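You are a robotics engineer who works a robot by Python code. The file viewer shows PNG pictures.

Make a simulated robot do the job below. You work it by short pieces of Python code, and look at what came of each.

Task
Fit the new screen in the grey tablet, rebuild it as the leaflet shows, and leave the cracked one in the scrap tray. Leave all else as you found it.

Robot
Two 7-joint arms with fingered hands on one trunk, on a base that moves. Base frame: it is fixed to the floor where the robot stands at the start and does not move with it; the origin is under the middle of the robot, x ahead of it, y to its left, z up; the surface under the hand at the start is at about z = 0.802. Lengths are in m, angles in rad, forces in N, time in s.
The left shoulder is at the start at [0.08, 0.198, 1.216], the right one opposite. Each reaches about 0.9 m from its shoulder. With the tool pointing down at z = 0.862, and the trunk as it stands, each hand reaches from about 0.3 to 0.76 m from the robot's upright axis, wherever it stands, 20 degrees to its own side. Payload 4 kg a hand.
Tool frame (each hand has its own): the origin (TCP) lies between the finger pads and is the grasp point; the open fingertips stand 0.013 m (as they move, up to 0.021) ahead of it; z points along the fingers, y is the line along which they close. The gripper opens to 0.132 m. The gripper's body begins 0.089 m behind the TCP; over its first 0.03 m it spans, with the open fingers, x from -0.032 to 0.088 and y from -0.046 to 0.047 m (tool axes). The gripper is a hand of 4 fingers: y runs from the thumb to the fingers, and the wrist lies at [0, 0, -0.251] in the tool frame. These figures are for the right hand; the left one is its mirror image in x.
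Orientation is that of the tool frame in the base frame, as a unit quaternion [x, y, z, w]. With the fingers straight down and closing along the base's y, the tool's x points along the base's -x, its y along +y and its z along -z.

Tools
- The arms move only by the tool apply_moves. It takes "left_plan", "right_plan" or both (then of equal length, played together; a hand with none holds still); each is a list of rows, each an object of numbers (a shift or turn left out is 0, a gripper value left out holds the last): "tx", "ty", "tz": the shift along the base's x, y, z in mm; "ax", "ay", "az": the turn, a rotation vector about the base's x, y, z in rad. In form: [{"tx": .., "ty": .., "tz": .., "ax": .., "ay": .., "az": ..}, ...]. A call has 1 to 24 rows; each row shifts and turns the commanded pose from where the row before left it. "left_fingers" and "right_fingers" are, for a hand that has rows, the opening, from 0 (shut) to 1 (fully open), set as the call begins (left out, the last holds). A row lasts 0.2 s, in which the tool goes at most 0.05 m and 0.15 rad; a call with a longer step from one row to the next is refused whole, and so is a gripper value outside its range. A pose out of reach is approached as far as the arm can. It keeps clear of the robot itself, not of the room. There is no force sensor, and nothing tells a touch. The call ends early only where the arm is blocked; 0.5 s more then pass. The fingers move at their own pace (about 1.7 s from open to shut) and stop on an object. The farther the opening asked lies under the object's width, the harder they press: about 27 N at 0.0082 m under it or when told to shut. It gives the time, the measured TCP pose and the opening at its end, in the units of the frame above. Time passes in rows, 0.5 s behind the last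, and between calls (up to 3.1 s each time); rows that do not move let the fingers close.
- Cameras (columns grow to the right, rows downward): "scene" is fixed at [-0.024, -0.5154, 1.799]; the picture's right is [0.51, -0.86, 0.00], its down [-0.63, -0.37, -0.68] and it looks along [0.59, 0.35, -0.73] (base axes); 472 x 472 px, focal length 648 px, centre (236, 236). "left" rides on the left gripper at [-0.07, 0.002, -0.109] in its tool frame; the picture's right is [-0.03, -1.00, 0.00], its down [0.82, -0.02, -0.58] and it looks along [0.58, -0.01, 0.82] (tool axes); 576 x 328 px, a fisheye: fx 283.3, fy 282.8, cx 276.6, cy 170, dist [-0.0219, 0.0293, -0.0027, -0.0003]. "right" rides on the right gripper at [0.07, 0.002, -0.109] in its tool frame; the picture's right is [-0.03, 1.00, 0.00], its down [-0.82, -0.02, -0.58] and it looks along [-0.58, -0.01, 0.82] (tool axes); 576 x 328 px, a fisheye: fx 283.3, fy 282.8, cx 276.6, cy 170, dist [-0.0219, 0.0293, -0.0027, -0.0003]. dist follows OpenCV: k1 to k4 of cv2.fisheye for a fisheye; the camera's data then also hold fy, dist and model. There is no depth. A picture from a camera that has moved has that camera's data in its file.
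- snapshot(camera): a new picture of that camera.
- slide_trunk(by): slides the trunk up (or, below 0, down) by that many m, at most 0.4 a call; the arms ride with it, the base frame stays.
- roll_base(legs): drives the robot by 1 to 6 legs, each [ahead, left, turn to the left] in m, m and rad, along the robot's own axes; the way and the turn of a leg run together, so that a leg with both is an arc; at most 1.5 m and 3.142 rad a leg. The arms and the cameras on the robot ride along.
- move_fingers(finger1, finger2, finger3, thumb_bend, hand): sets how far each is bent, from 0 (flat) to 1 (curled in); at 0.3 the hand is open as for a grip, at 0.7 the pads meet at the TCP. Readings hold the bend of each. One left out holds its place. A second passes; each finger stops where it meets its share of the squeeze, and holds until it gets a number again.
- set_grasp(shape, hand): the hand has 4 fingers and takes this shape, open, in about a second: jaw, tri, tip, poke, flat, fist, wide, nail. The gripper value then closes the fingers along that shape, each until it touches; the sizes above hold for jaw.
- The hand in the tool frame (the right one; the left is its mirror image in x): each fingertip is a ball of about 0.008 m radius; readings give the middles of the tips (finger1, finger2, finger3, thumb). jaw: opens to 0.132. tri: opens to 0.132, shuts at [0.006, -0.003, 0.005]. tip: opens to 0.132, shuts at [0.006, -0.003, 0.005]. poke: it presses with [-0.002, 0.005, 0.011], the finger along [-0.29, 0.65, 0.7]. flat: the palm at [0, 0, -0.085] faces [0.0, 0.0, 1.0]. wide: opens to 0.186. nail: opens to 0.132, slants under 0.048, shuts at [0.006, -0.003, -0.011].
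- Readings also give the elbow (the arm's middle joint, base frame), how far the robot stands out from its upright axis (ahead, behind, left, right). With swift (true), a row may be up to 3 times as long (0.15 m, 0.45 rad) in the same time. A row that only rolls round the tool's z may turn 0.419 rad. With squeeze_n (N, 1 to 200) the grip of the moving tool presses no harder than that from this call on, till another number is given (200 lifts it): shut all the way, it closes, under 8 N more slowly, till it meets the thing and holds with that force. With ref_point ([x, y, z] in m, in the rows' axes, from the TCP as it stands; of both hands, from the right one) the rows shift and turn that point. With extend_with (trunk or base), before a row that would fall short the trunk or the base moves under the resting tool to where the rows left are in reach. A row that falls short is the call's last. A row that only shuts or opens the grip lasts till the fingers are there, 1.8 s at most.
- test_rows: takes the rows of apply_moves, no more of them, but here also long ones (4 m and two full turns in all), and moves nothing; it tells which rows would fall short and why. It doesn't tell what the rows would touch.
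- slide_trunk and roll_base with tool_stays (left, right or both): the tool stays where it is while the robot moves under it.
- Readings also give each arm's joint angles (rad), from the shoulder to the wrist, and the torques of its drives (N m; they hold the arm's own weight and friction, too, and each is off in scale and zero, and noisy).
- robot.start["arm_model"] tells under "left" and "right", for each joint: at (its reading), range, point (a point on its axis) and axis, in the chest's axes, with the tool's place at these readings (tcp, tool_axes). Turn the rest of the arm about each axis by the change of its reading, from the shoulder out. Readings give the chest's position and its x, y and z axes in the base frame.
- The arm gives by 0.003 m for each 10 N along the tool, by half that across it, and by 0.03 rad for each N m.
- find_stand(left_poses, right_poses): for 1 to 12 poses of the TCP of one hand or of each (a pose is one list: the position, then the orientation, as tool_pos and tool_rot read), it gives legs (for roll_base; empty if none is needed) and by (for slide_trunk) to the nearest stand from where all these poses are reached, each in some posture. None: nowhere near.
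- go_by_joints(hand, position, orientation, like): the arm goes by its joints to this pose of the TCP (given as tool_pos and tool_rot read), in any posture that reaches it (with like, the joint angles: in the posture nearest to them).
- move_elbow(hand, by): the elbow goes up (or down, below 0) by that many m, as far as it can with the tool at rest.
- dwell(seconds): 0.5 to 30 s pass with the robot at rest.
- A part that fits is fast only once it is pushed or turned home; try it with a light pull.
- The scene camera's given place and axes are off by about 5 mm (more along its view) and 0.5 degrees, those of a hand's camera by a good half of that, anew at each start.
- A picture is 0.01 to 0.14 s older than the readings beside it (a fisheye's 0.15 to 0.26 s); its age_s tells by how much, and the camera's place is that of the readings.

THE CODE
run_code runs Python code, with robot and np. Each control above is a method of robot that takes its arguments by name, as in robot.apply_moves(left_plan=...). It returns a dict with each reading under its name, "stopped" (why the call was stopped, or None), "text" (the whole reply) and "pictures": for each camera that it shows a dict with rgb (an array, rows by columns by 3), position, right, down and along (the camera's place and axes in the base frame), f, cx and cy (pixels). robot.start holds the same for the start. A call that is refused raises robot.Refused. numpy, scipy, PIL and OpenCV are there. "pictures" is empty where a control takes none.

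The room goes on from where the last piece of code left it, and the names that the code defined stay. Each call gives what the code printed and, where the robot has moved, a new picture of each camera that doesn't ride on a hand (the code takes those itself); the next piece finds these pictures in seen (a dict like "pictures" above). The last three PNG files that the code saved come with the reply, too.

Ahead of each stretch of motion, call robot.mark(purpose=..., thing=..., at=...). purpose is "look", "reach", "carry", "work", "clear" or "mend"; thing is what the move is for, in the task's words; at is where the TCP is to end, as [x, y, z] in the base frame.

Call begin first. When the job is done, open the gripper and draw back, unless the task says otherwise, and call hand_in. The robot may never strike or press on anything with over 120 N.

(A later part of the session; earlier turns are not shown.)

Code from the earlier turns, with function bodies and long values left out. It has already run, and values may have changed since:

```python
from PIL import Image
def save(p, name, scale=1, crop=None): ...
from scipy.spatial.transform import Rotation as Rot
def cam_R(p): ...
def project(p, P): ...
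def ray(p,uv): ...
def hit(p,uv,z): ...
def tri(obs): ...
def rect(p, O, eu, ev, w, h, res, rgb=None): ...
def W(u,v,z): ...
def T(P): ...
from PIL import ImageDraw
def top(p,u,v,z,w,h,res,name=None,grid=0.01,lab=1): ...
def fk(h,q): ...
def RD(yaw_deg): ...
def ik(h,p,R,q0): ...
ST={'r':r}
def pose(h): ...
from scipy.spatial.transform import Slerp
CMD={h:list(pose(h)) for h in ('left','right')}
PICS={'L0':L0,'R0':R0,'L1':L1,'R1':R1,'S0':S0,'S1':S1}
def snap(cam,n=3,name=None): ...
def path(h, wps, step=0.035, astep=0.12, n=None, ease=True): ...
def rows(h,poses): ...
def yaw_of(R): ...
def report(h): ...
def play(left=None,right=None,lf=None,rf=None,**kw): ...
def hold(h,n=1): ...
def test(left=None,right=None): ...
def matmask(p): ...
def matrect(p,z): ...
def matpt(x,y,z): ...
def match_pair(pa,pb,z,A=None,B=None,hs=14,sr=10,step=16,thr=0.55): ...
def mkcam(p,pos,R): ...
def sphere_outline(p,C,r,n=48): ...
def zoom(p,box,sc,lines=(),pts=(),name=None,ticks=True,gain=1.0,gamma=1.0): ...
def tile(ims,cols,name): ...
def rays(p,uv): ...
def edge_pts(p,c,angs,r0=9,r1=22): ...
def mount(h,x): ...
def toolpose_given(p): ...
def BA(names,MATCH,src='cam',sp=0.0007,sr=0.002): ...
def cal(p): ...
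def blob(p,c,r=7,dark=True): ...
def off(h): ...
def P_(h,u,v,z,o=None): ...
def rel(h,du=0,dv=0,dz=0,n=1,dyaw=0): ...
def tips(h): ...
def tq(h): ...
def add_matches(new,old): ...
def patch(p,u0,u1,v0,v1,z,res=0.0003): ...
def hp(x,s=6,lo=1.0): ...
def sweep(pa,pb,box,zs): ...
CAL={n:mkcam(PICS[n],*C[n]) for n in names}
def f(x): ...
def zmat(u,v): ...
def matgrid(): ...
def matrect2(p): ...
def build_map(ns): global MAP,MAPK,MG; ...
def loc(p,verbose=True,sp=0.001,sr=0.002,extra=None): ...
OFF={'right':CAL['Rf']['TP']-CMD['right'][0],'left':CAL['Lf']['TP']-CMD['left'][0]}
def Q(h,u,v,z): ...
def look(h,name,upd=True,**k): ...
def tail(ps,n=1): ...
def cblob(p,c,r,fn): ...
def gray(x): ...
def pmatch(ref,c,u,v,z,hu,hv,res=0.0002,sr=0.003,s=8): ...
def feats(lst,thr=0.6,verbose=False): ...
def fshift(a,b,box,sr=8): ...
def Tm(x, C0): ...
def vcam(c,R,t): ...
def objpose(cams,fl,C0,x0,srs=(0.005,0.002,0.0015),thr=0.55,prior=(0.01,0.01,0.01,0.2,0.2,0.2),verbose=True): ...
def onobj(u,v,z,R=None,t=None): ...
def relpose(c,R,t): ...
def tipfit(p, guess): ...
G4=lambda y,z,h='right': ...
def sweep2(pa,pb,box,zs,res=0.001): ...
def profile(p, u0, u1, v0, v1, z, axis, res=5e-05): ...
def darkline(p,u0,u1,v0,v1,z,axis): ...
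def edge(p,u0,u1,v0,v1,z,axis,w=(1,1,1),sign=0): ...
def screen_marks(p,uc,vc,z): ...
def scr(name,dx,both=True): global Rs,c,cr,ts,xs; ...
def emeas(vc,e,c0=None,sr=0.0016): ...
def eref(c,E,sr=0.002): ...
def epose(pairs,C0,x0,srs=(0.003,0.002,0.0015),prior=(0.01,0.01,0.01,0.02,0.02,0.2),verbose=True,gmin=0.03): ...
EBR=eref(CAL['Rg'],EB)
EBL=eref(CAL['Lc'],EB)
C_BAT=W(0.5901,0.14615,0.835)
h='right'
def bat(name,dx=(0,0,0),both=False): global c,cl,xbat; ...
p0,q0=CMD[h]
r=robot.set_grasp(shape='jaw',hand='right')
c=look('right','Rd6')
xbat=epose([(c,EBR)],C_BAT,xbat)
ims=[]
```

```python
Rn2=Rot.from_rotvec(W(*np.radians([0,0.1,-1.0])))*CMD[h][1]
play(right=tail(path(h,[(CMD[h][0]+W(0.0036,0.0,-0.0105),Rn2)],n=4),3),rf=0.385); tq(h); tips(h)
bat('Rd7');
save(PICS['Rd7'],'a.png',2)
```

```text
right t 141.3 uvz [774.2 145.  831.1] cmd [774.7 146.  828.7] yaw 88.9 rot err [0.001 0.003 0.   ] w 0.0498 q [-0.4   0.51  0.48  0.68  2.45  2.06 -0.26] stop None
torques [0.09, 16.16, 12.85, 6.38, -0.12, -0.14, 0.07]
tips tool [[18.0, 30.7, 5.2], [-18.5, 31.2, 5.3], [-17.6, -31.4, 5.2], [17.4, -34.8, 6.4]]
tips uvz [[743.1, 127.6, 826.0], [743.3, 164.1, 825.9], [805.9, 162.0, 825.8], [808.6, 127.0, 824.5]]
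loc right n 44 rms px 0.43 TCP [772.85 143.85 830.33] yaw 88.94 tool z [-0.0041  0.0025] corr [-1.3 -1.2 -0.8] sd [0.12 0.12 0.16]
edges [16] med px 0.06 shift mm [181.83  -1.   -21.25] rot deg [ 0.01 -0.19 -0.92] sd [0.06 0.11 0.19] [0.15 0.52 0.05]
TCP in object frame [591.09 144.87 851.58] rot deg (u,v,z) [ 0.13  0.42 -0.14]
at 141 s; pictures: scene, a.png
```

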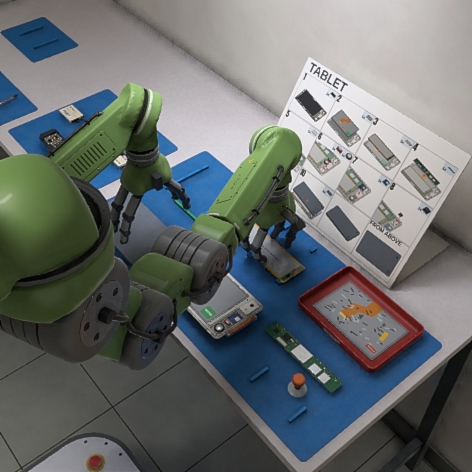

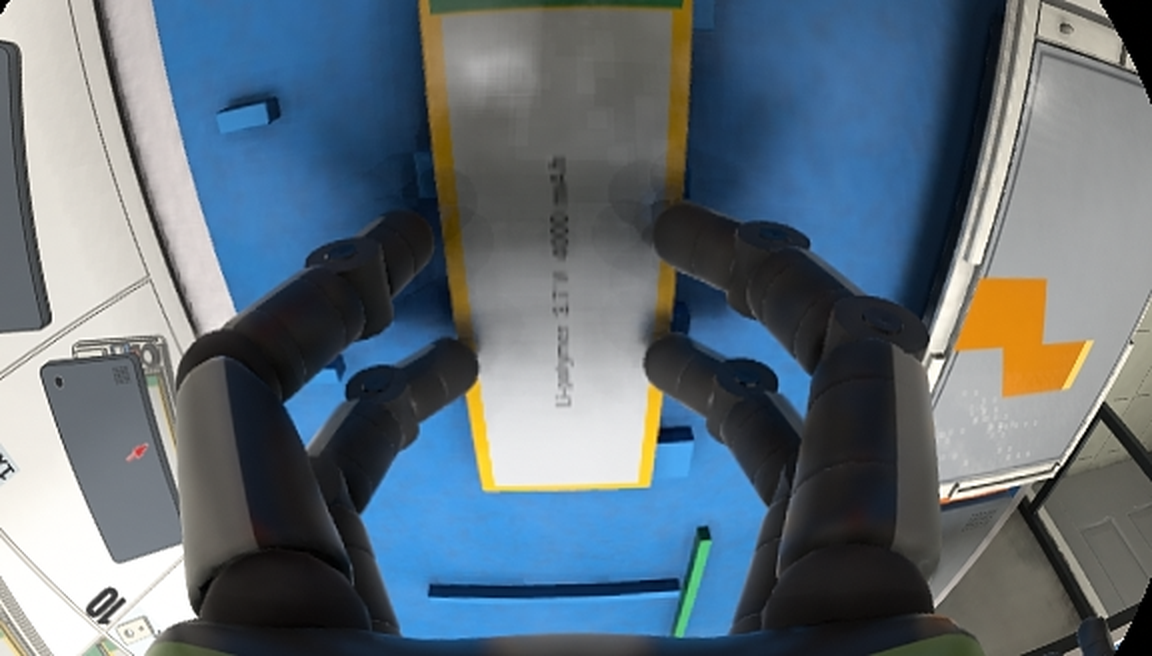

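```python
Rn2=Rot.from_rotvec(W(*np.radians([0,-0.1,0.1])))*CMD[h][1]
play(right=tail(hold(h,1)+path(h,[(CMD[h][0]+W(-0.0010,0.0008,-0.0065),Rn2)],n=3,ease=False),1)); tq(h); tips(h)
bat('Rd8');
save(PICS['Rd8'],'a.png',2)
```

```text
right t 142.4 uvz [773.9 143.7 824.7] cmd [773.7 146.8 822.2] yaw 88.9 rot err [ 0.002  0.003 -0.001] w 0.0501 q [-0.4   0.52  0.46  0.67  2.46  2.04 -0.25] stop None
torques [-0.29, 14.77, 11.57, 5.17, 0.24, -0.3, 0.15]
tips tool [[17.9, 32.9, 5.6], [-18.2, 33.1, 5.2], [-17.6, -33.0, 4.5], [18.1, -33.8, 5.5]]
tips uvz [[740.7, 126.4, 819.2], [741.2, 162.5, 819.7], [807.2, 160.7, 820.1], [807.4, 124.9, 819.0]]
loc right n 48 rms px 0.35 TCP [772.97 143.85 825.74] yaw 88.94 tool z [-0.0035  0.0043] corr [-1.   0.2  1. ] sd [0.11 0.12 0.14]
edges [18] med px 0.07 shift mm [181.82  -1.12 -21.55] rot deg [ 0.31 -0.46 -0.91] sd [0.06 0.09 0.17] [0.14 0.51 0.05]
TCP in object frame [591.27 145.05 847.29] rot deg (u,v,z) [-0.07  0.66 -0.15]
at 142 s; pictures: scene, a.png
```

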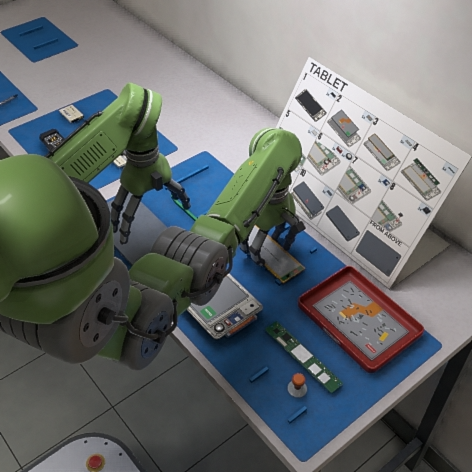

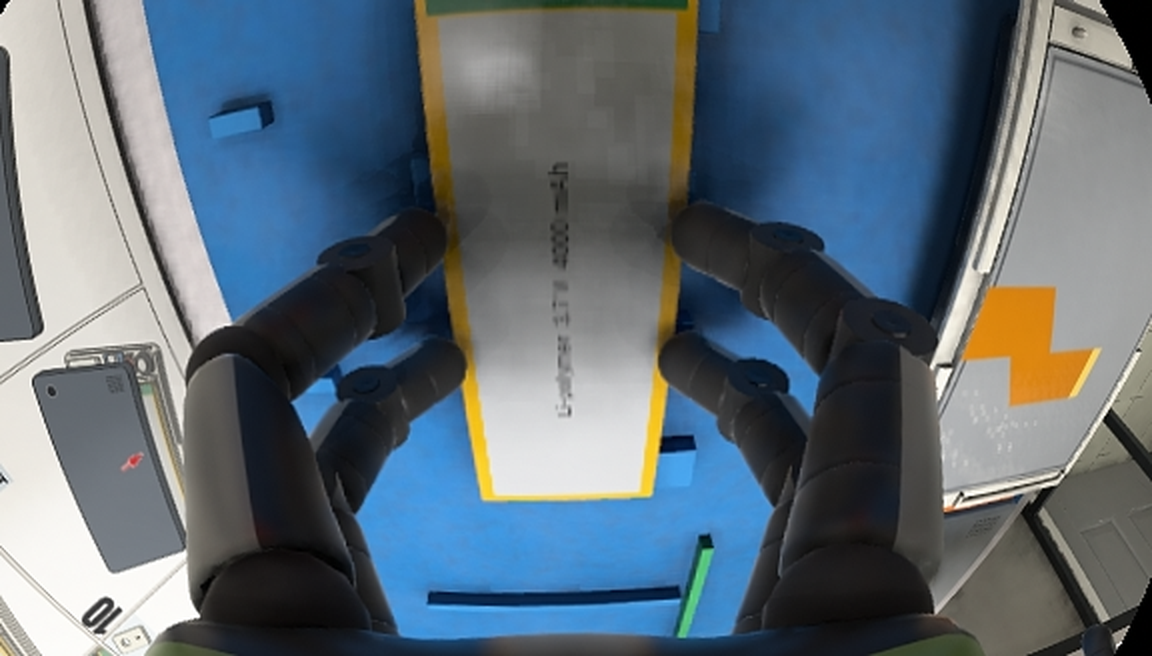

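```python
play(right=rel(h,dz=-0.0008,du=-0.0004,n=1))
play(right=hold(h,4),rf=0.0,squeeze_n=18); tq(h); tips(h)
bat('Rd9');
save(PICS['Rd9'],'a.png',2)
```

```text
right t 143.1 uvz [774.2 144.  824.3] cmd [773.3 146.8 821.4] yaw 88.9 rot err [ 0.003  0.005 -0.001] w 0.0507 q [-0.4   0.52  0.46  0.67  2.47  2.03 -0.25] stop None
right t 144.0 uvz [773.1 144.4 825.7] cmd [773.3 146.8 821.4] yaw 88.9 rot err [ 0.004  0.009 -0.001] w 0.0493 q [-0.4   0.53  0.46  0.67  2.47  2.04 -0.25] stop None
torques [0.96, 14.88, 11.44, 5.46, -0.32, -1.12, 0.11]
tips tool [[18.0, 32.9, 6.3], [-17.8, 31.9, 6.1], [-18.9, -34.9, 5.4], [18.1, -33.8, 5.5]]
tips uvz [[739.8, 127.1, 819.6], [741.5, 162.9, 820.0], [808.3, 162.7, 820.0], [806.5, 125.7, 819.8]]
loc right n 48 rms px 0.36 TCP [771.97 144.15 825.29] yaw 88.98 tool z [-0.0086  0.0055] corr [-1.1 -0.3 -0.4] sd [0.11 0.12 0.14]
edges [16] med px 0.08 shift mm [181.91  -0.9  -21.54] rot deg [ 0.16 -0.34 -0.93] sd [0.06 0.11 0.17] [0.14 0.52 0.05]
TCP in object frame [590.15 145.08 846.84] rot deg (u,v,z) [ 0.14  0.84 -0.09]
at 144 s; pictures: scene, a.png
```

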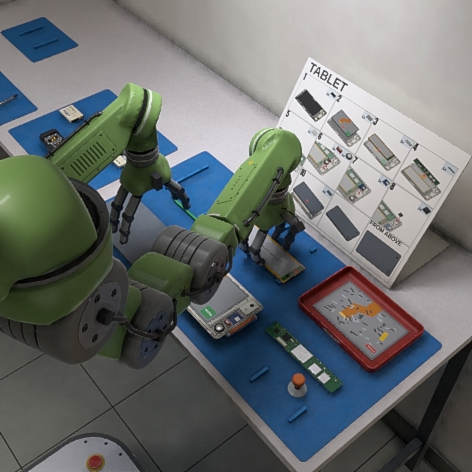

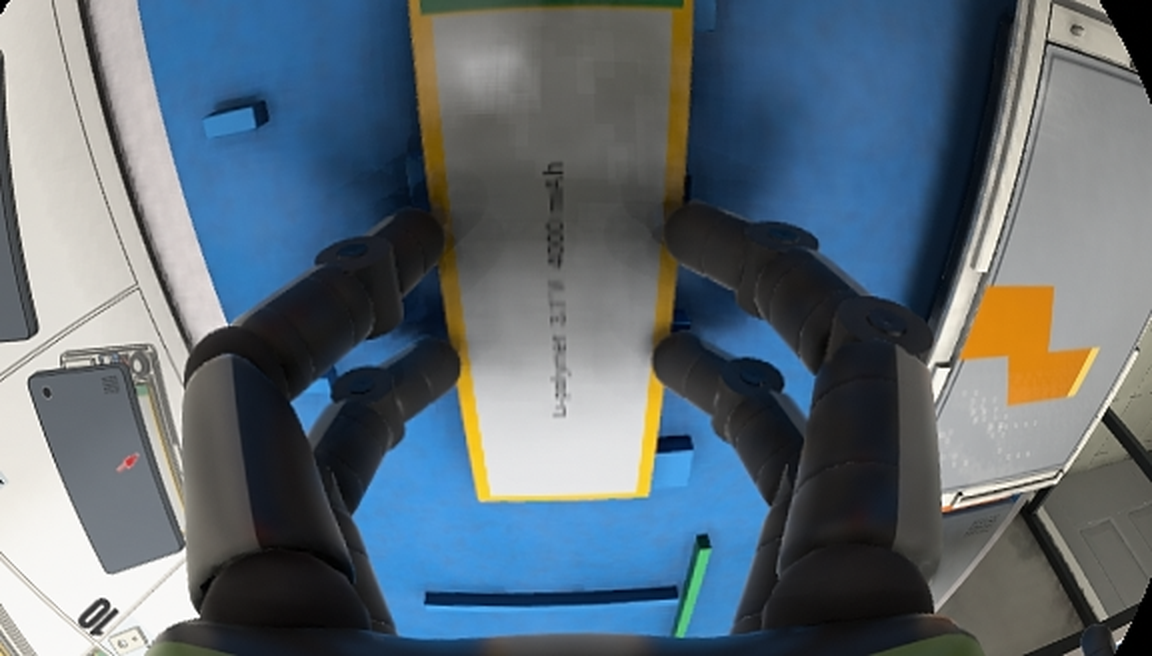

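```python
p0,q0=CMD[h]
play(right=[(p0+W(0,0,dz),q0) for dz in (0.001,0.002,0.0028,0.0035,0.0035,0.0035)]); tq(h); tips(h)
bat('Re1');
save(PICS['Re1'],'a.png',2)
```

```text
right t 145.7 uvz [773.2 144.1 825.5] cmd [773.3 146.8 824.9] yaw 89.1 rot err [0.002 0.003 0.001] w 0.0447 q [-0.4   0.52  0.47  0.68  2.46  2.04 -0.25] stop None
torques [0.4, 16.79, 13.16, 6.72, -0.23, -0.19, 0.06]
tips tool [[17.4, 28.3, 5.4], [-18.3, 28.7, 4.5], [-18.2, -32.1, 4.8], [17.3, -29.3, 4.6]]
tips uvz [[744.6, 127.2, 820.2], [744.8, 162.9, 821.1], [805.6, 161.8, 820.6], [802.2, 126.4, 820.8]]
loc right n 44 rms px 0.32 TCP [772.53 144.44 826.44] yaw 89.03 tool z [-0.0033  0.0046] corr [-0.7  0.3  0.9] sd [0.11 0.13 0.14]
edges [16] med px 0.04 shift mm [184.73  -1.15 -21.46] rot deg [ 0.02 -0.03 -0.85] sd [0.06 0.11 0.18] [0.14 0.51 0.05]
TCP in object frame [587.82 145.56 847.9 ] rot deg (u,v,z) [ 0.24  0.23 -0.12]
at 146 s; pictures: scene, a.png
```

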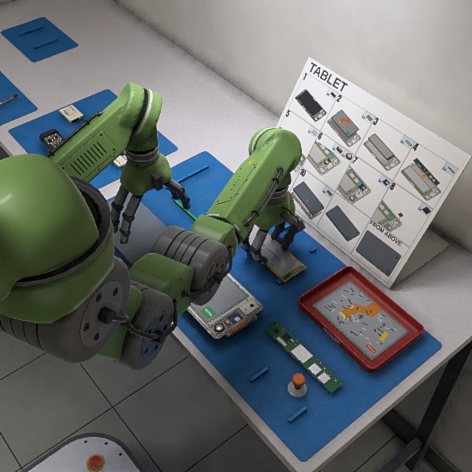

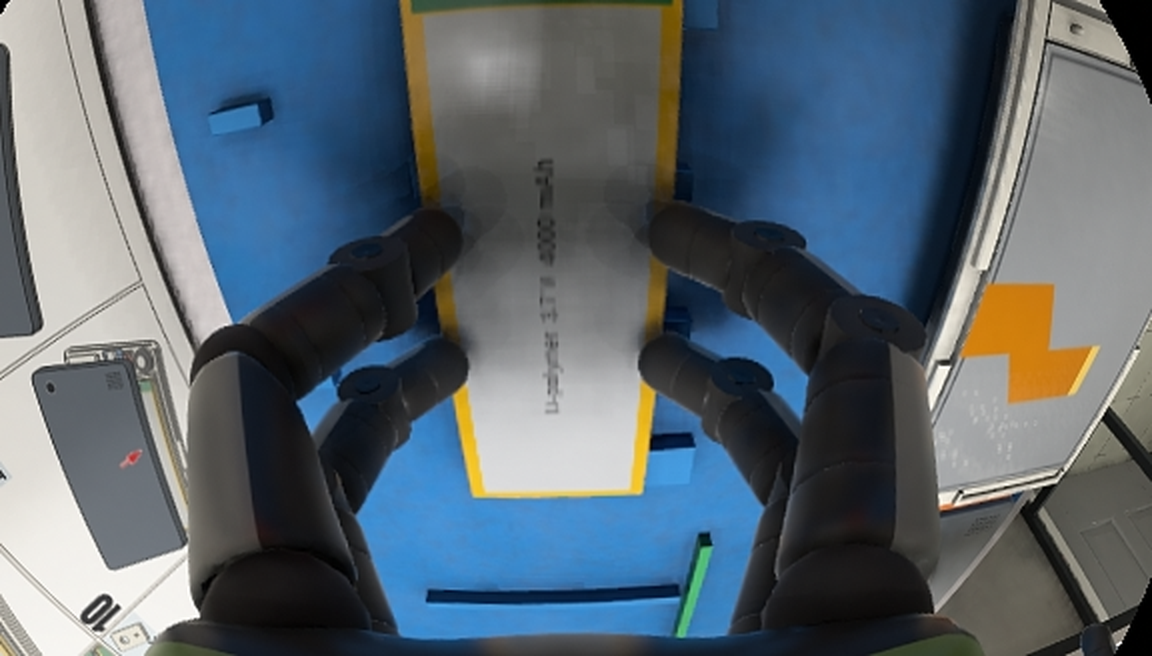

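```python
robot.mark(purpose='carry',thing='battery',at=W(0.5878,0.1456,0.848).tolist())
p0,q0=CMD[h]
play(right=[(p0+W(0,0,dz),q0) for dz in (0.0012,0.003,0.0055,0.0085,0.012,0.012,0.012)]); tq(h); tips(h)
pin,Rin=bat('Re2',(0,0,0.011))
print(fshift(PICS['Re1'],PICS['Re2'],(262,80,285,210)))
save(PICS['Re2'],'a.png',2)
```

```text
right t 147.2 uvz [774.4 145.6 838.8] cmd [773.3 146.8 836.9] yaw 89.1 rot err [0.002 0.003 0.001] w 0.0445 q [-0.4   0.5   0.5   0.68  2.43  2.09 -0.27] stop None
torques [0.15, 17.08, 13.2, 6.87, -0.17, -0.28, 0.1]
tips tool [[17.4, 28.3, 5.4], [-18.3, 28.7, 4.5], [-18.2, -32.1, 4.8], [17.3, -29.3, 4.6]]
tips uvz [[745.8, 128.7, 833.5], [745.9, 164.4, 834.4], [806.7, 163.3, 833.9], [803.4, 127.9, 834.1]]
loc right n 33 rms px 0.38 TCP [772.25 145.22 838.38] yaw 89.01 tool z [-0.004  0.005] corr [-2.1 -0.4 -0.4] sd [0.14 0.13 0.18]
edges [16] med px 0.06 shift mm [184.46  -0.34  -9.53] rot deg [-0.02  0.11 -0.91] sd [0.06 0.11 0.18] [0.14 0.51 0.05]
TCP in object frame [587.78 145.52 847.91] rot deg (u,v,z) [ 0.3   0.13 -0.09]
(-0.01, -0.05, 1.0)
at 147 s; pictures: scene, a.png
```

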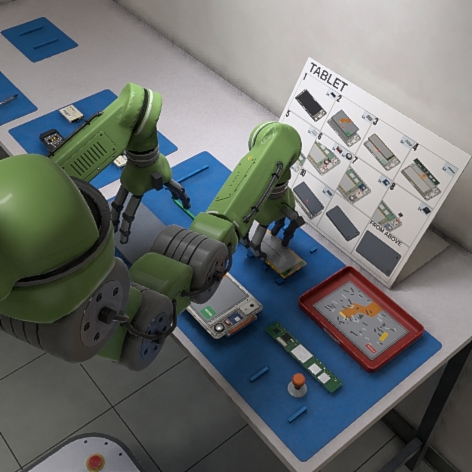

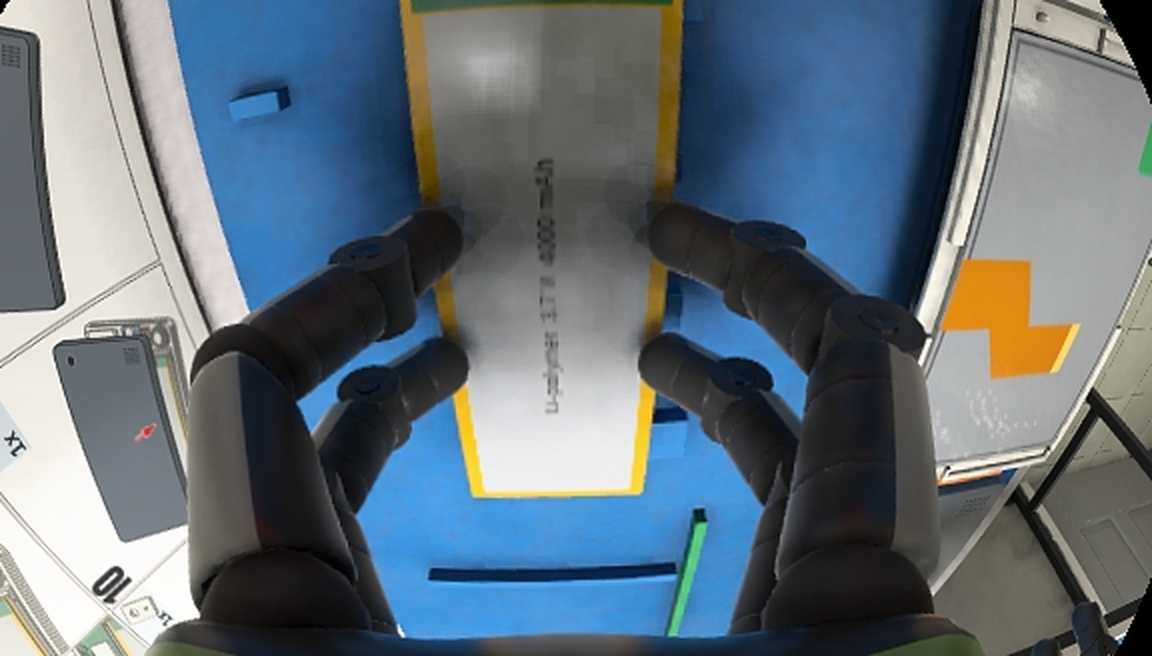

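```python
def smooth(h,wps,n,k=0.8):
    ps=path(h,wps,n=60,ease=False)
    P=np.array([CMD[h][0]]+[p for p,q in ps]); s=np.linspace(0,1,61); tt=np.arange(1,n+1)/n; ss=tt-np.sin(2*np.pi*tt)/(2*np.pi)*k
    sl=Slerp(s,Rot.concatenate([CMD[h][1]]+[q for p,q in ps]))
    return [(np.array([np.interp(x,s,P[:,j]) for j in range(3)]),sl(min(x,1))) for x in ss]
OFF[h]=W(-0.0006,-0.0016,0.0009)
Rc=Rot.from_rotvec(W(*np.radians([0.1,0.0,-0.09])))*Rot.from_quat([-0.5679874,0.82303725,0,0])*Rot.identity()
Rc=Rot.from_euler('z',np.radians(0.09))*Rc
p0=CMD[h][0]; end=Q(h,0.5878,0.1455,0.857)
ps=smooth(h,[(p0+W(-0.008,0,0.013),None),(p0+W(-0.045,0,0.027),None),(end+W(0.03,0,0.008),Rc),(end+W(0.005,0,0.004),Rc),(end,Rc)],12)
play(right=tail(ps,2)); tq(h)
xbat=np.array([0,0,0.009,0,0,0.])
bat('Re3',both=True)
print(fshift(PICS['Re2'],PICS['Re3'],(262,80,285,210)))
save(PICS['Re3'],'a.png',2); save(PICS['Re3l'],'b.png',2)
```

```text
right t 150.1 uvz [585.8 143.8 856.3] cmd [588.4 147.1 856.1] yaw 89.7 rot err [ 0.001  0.003 -0.004] w 0.0445 q [-0.59 -0.3   1.03  1.21  2.15  2.51 -0.38] stop None
torques [0.71, 8.65, 12.61, 6.61, -0.04, -0.07, 0.06]
loc right n 163 rms px 0.18 TCP [585.62 143.97 857.18] yaw 89.79 tool z [-0.0027  0.0044] corr [-0.1  0.1  0.9] sd [0.13 0.16 0.27]
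loc left n 157 rms px 0.31 TCP [601.02 304.32 899.83] yaw 90.17 tool z [-0.0004  0.0001] corr [-0.1 -2.1 -0.9] sd [0.15 0.13 0.24]
edges [12] med px 0.07 shift mm [-1.4  -1.25  9.35] rot deg [ 0.02 -0.02 -0.08] sd [0.11 0.55 0.56] [0.17 0.17 0.1 ]
edges [15] med px 0.05 shift mm [-2.18 -1.54  9.42] rot deg [-0.19  0.02 -0.12] sd [0.06 0.11 0.19] [0.15 0.52 0.05]
TCP in object frame [587.8  145.46 847.75] rot deg (u,v,z) [ 0.45  0.14 -0.09]
(0.03, 0.02, 0.99)
at 150 s; pictures: scene, a.png, b.png
```

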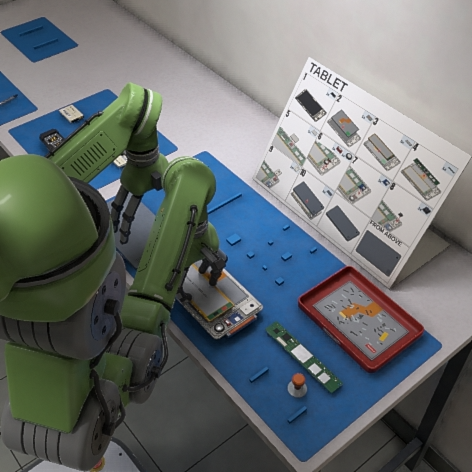

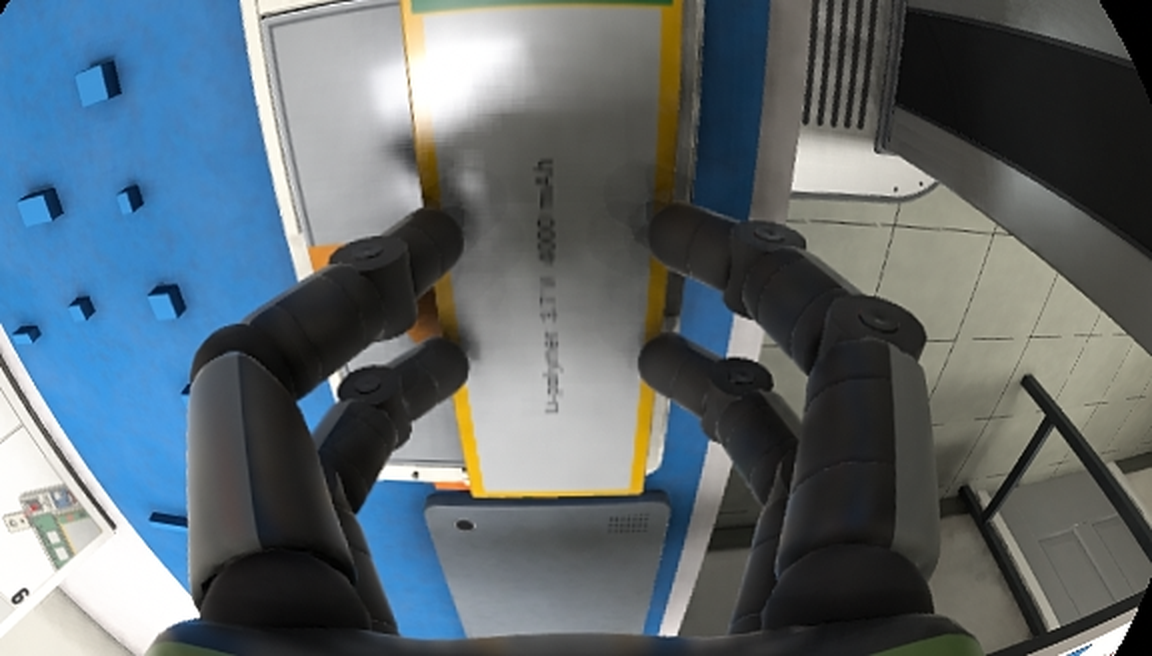

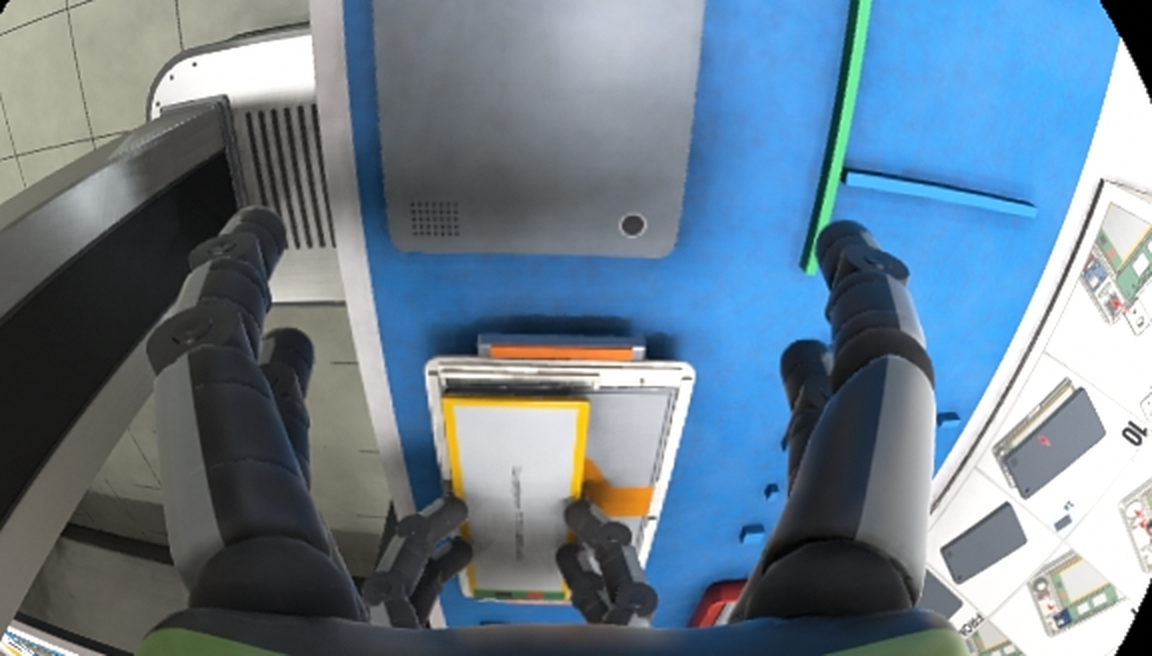

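```python
Rn2=Rot.from_euler('z',np.radians(0.1))*CMD[h][1]
play(right=tail(path(h,[(CMD[h][0]+W(0.0014,0.0010,-0.0058),Rn2)],n=2,ease=False),2)); tq(h)
bat('Re4',(0.0018,0.0013,-0.0055),both=True);
```

```text
right t 151.0 uvz [587.  145.  850.9] cmd [589.8 148.1 850.3] yaw 89.8 rot err [ 0.001  0.003 -0.003] w 0.0445 q [-0.59 -0.29  1.    1.21  2.17  2.49 -0.36] stop None
torques [0.13, 7.89, 12.58, 6.74, -0.07, -0.22, 0.09]
loc right n 159 rms px 0.21 TCP [588.03 145.49 851.1 ] yaw 89.87 tool z [-0.0034  0.0036] corr [1.  0.4 0.2] sd [0.14 0.15 0.27]
loc left n 155 rms px 0.27 TCP [600.94 304.27 899.98] yaw 90.18 tool z [-0.0006  0.0009] corr [-0.2 -2.3 -0.7] sd [0.16 0.13 0.24]
edges [15] med px 0.07 shift mm [0.19 0.03 3.63] rot deg [-0.16  0.   -0.11] sd [0.11 0.53 0.45] [0.12 0.16 0.11]
edges [16] med px 0.04 shift mm [ 0.2  -0.    3.24] rot deg [-0.12 -0.23 -0.06] sd [0.06 0.11 0.16] [0.13 0.52 0.05]
TCP in object frame [587.89 145.46 847.87] rot deg (u,v,z) [ 0.32  0.42 -0.06]
at 151 s; pictures: scene
```

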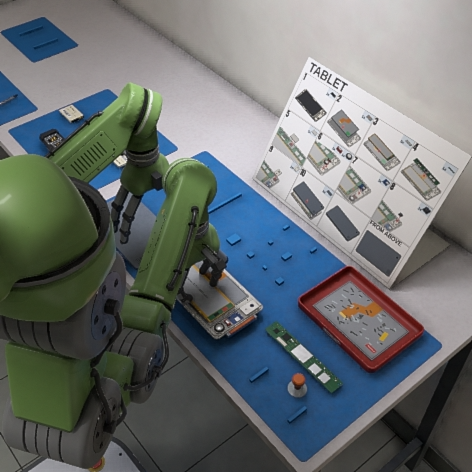

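```python
play(right=tail(rel(h,du=-0.0001,dz=-0.0045,n=3),2)); tq(h)
bat('Re5',(0,0,-0.0032),both=True);
```

```text
right t 152.1 uvz [588.3 146.1 848.6] cmd [589.7 148.1 845.8] yaw 89.8 rot err [ 0.003  0.004 -0.003] w 0.0445 q [-0.59 -0.28  0.99  1.21  2.18  2.47 -0.35] stop None
torques [0.62, 8.0, 11.51, 6.47, -0.19, -0.28, 0.16]
loc right n 151 rms px 0.19 TCP [588.24 145.85 847.91] yaw 89.84 tool z [-0.0035  0.0056] corr [-0.1 -0.2 -0.7] sd [0.15 0.16 0.3 ]
loc left n 150 rms px 0.28 TCP [600.83 304.23 899.79] yaw 90.18 tool z [0.0005 0.0005] corr [ 0.  -2.2 -1. ] sd [0.16 0.13 0.24]
edges [14] med px 0.03 shift mm [0.09 0.2  0.28] rot deg [-0.08 -0.24  0.02] sd [0.12 0.51 0.45] [0.12 0.17 0.11]
edges [16] med px 0.04 shift mm [0.34 0.39 0.05] rot deg [-0.   -0.03 -0.07] sd [0.06 0.11 0.16] [0.13 0.52 0.05]
TCP in object frame [587.91 145.46 847.87] rot deg (u,v,z) [ 0.32  0.23 -0.09]
at 152 s; pictures: scene
```

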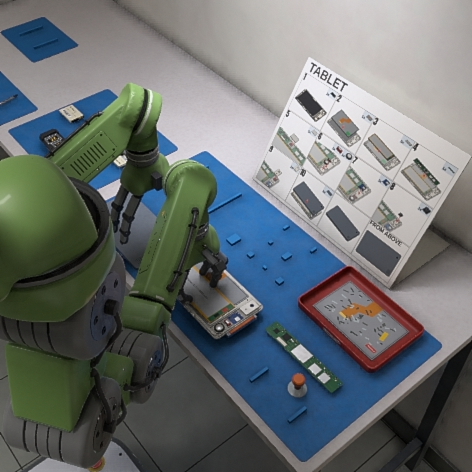

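```python
robot.mark(purpose='work',thing='battery',at=W(0.588,0.1458,0.8478).tolist())
play(right=tail(rel(h,dz=-0.0075,n=3),2)); tq(h); tips(h)
bat('Re6',both=True);
```

```text
right t 153.2 uvz [588.5 146.1 848.4] cmd [589.7 148.1 838.3] yaw 89.9 rot err [ 0.004  0.001 -0.002] w 0.0448 q [-0.59 -0.28  0.98  1.21  2.19  2.47 -0.35] stop None
torques [0.29, 3.99, 7.12, 3.13, -0.21, -0.57, 0.16]
tips tool [[17.4, 28.3, 5.4], [-18.3, 28.7, 4.5], [-18.2, -32.1, 4.8], [17.3, -29.3, 4.6]]
tips uvz [[560.2, 128.8, 842.9], [559.8, 164.5, 844.0], [620.6, 164.3, 843.7], [617.8, 128.8, 843.7]]
loc right n 149 rms px 0.17 TCP [588.21 145.79 847.82] yaw 89.92 tool z [-0.0006  0.0069] corr [-0.3 -0.4 -0.6] sd [0.15 0.16 0.3 ]
loc left n 156 rms px 0.28 TCP [599.93 303.9  900.26] yaw 90.17 tool z [0.0012 0.0008] corr [ 0.6 -0.5  0.5] sd [0.16 0.13 0.25]
edges [15] med px 0.08 shift mm [0.57 0.57 0.17] rot deg [ 0.01 -0.04  0.05] sd [0.12 0.52 0.45] [0.12 0.16 0.11]
edges [15] med px 0.05 shift mm [0.38 0.31 0.16] rot deg [-0.06  0.05  0.02] sd [0.06 0.11 0.19] [0.15 0.52 0.05]
TCP in object frame [587.82 145.46 847.66] rot deg (u,v,z) [ 0.46 -0.02 -0.1 ]
at 153 s; pictures: scene
```

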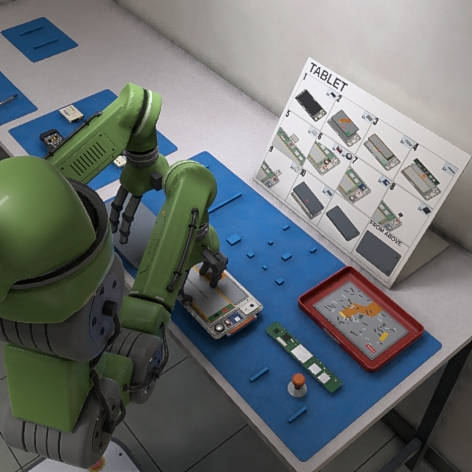

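```python
play(right=tail(rel(h,dz=-0.003,n=1),1)+[(CMD[h][0]+W(0,0,0.003),CMD[h][1]),(CMD[h][0]+W(0,0,0.008),CMD[h][1])]); tq(h)
robot.mark(purpose='clear',thing='battery',at=W(0.625,0.075,0.872).tolist())
p0,q0=CMD[h]
ps=[(p0,q0)]+smooth(h,[(p0+W(0,0,0.016),None),(Q(h,0.600,0.125,0.872),None),(Q(h,0.625,0.075,0.872),None)],6)
play(right=tail(ps,2),rf=0.42)
c=look('right','Re7'); cl=look('left','Le7')
xbat=epose([(c,EBR)],C_BAT,np.zeros(6)); epose([(cl,EBL)],C_BAT,np.zeros(6),prior=(0.01,0.01,0.01,0.003,0.003,0.2))
save(PICS['Re7'],'a.png',2)
a=top(cl,0.607,0.145,0.835,0.22,0.14,0.00025); b=top(CAL['Lc'],0.607,0.145,0.835,0.22,0.14,0.00025); tile([a,b],1,'b.png')
```

```text
right t 154.3 uvz [588.5 146.1 848.6] cmd [589.7 148.1 846.3] yaw 89.9 rot err [ 0.004  0.001 -0.002] w 0.0448 q [-0.59 -0.28  0.99  1.21  2.18  2.47 -0.35] stop None
torques [0.2, 7.77, 11.4, 6.6, -0.09, -0.5, 0.22]
right t 156.9 uvz [624.4  73.  871.3] cmd [625.6  76.6 871.1] yaw 89.9 rot err [ 0.003  0.004 -0.002] w 0.0561 q [-0.38 -0.34  1.12  1.16  2.13  2.54 -0.61] stop None
loc right n 145 rms px 0.31 TCP [624.03  72.55 871.3 ] yaw 89.88 tool z [-0.0039  0.0067] corr [-0.3 -0.4 -0. ] sd [0.12 0.14 0.28]
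loc left n 146 rms px 0.29 TCP [600.66 304.04 899.95] yaw 90.19 tool z [0.0005 0.0008] corr [ 0.4 -0.  -1.1] sd [0.16 0.13 0.24]
edges [17] med px 0.13 shift mm [ 0.65 -0.7   0.7 ] rot deg [-0.32 -0.11  0.05] sd [0.09 0.38 0.45] [0.18 0.58 0.08]
edges [15] med px 0.05 shift mm [0.34 0.56 0.32] rot deg [ 0.01 -0.01  0.01] sd [0.08 0.5  0.53] [0.17 0.17 0.09]
at 157 s; pictures: scene, a.png, b.png
```

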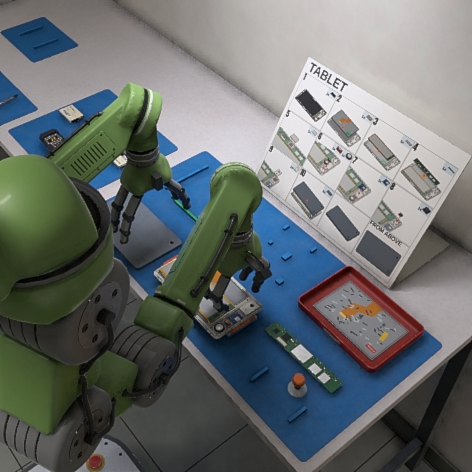

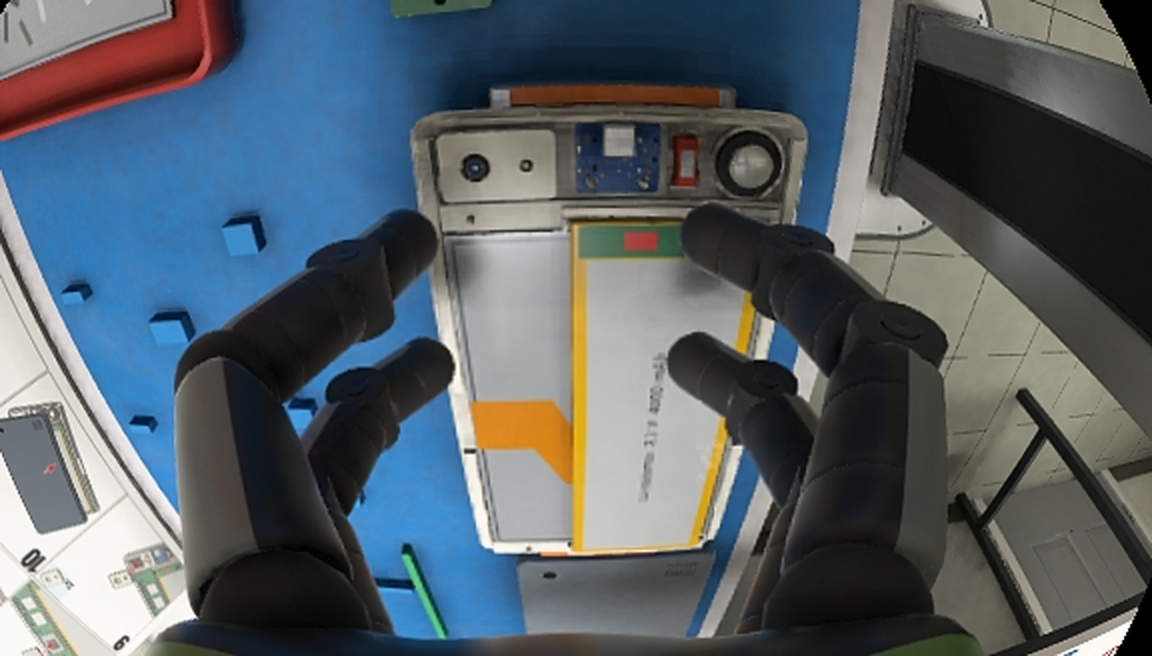

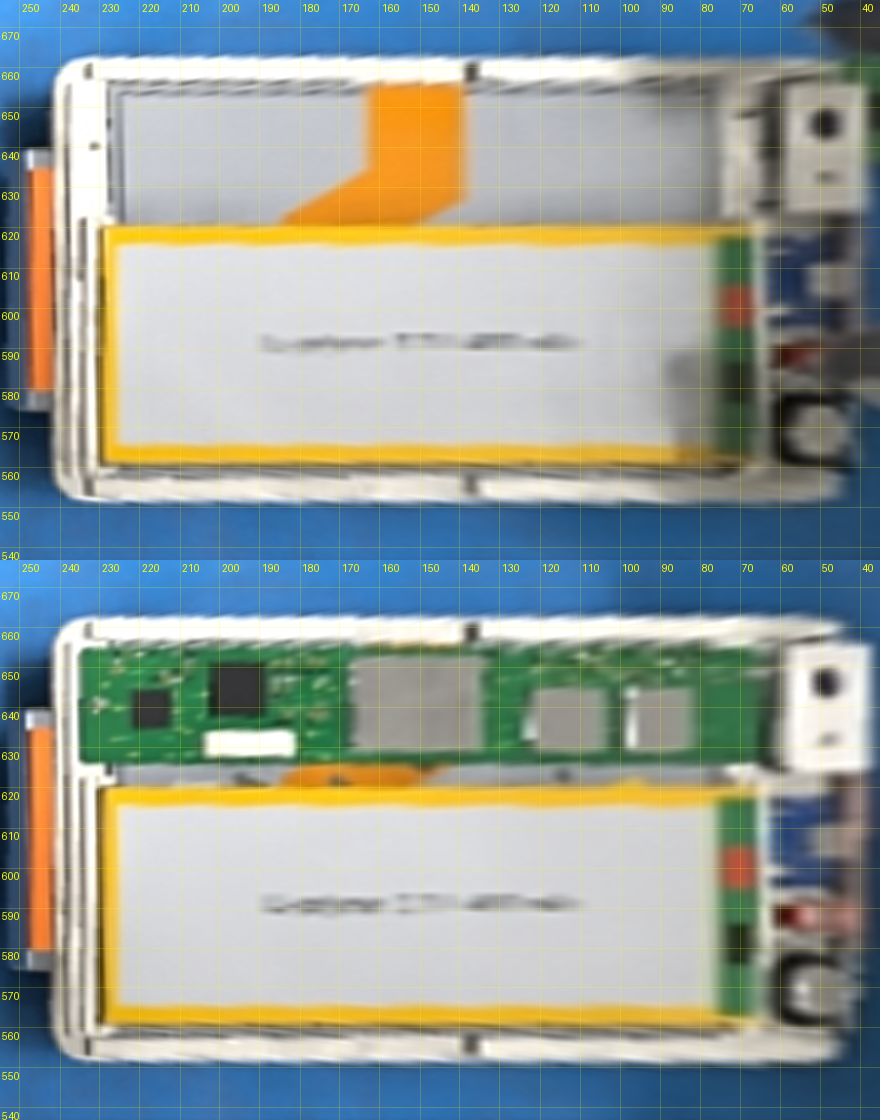

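```python
a=zoom(PICS['Re7'],(205,85,305,135),10,gamma=0.8); 
b=zoom(PICS['Le7'],(280,172,355,205),13)
tile([a,b],1,'a.png')
ims=[top(CAL[n],0.641,0.145,0.8325,0.2,0.05,0.00016) for n in ('Rc','Ro','Re','Rf')]
tile(ims,1,'b.png')
for n in ('Rp','Rq','Rr','Rs','Rt','Ru','Rv','Rw'):
    print(n,(T(CAL[n]['TP'])*1000).round(1), 'cmd',(T(PICS[n]['cp'])*1000).round(1),(PICS[n]['tips']*1000).round(1).tolist())
tile([Image.fromarray(PICS[n]['rgb']) for n in ('Rq','Rr','Rs','Rt','Ru','Rv','Rw','Rb1')],2,'c.png')
```

```text
Rp [640.4 154.9 830.1] cmd [641.3 156.  827.5] [[17.7, 20.9, -9.9], [-17.4, 20.7, -11.0], [-17.6, -20.9, -11.2], [18.3, -21.0, -10.7]]
Rq [641.  155.1 829.5] cmd [642.4 156.  827.5] [[17.7, 20.9, -9.9], [-17.4, 20.7, -11.0], [-17.6, -20.9, -11.2], [18.1, -21.0, -9.9]]
Rr [641.8 154.6 829.7] cmd [642.4 156.  827.5] [[18.0, 20.0, -9.9], [-17.9, 19.8, -11.2], [-18.0, -5.7, -11.1], [17.9, -19.5, -10.8]]
Rs [642.3 153.8 829.9] cmd [642.4 156.  827.2] [[18.3, 22.6, -11.2], [-18.9, 22.6, -11.0], [-16.9, -21.2, -11.4], [18.4, -21.7, -11.4]]
Rt [642.  154.  828.5] cmd [641.7 156.  825.7] [[18.0, 21.2, -10.5], [-18.1, 21.6, -11.0], [-16.9, -21.2, -11.4], [18.4, -21.7, -11.4]]
Ru [641.5 154.7 828.6] cmd [641.7 156.  825.7] [[18.1, 19.1, -10.9], [-18.0, 19.7, -10.9], [-18.8, -20.6, -10.3], [17.4, -21.3, -9.5]]
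Rv [641.5 154.5 832.9] cmd [641.7 156.  833.7] [[18.1, 19.1, -10.9], [-18.5, 18.5, -9.6], [-18.8, -20.6, -10.3], [18.4, -18.8, -10.6]]
Rw [655.1 -74.4 816. ] cmd [656.5 -72.5 814.8] [[18.1, 19.1, -10.9], [-18.5, 18.5, -9.6], [-18.8, -20.6, -10.3], [18.4, -18.8, -10.6]]
at 157 s; pictures: a.png, b.png, c.png
```

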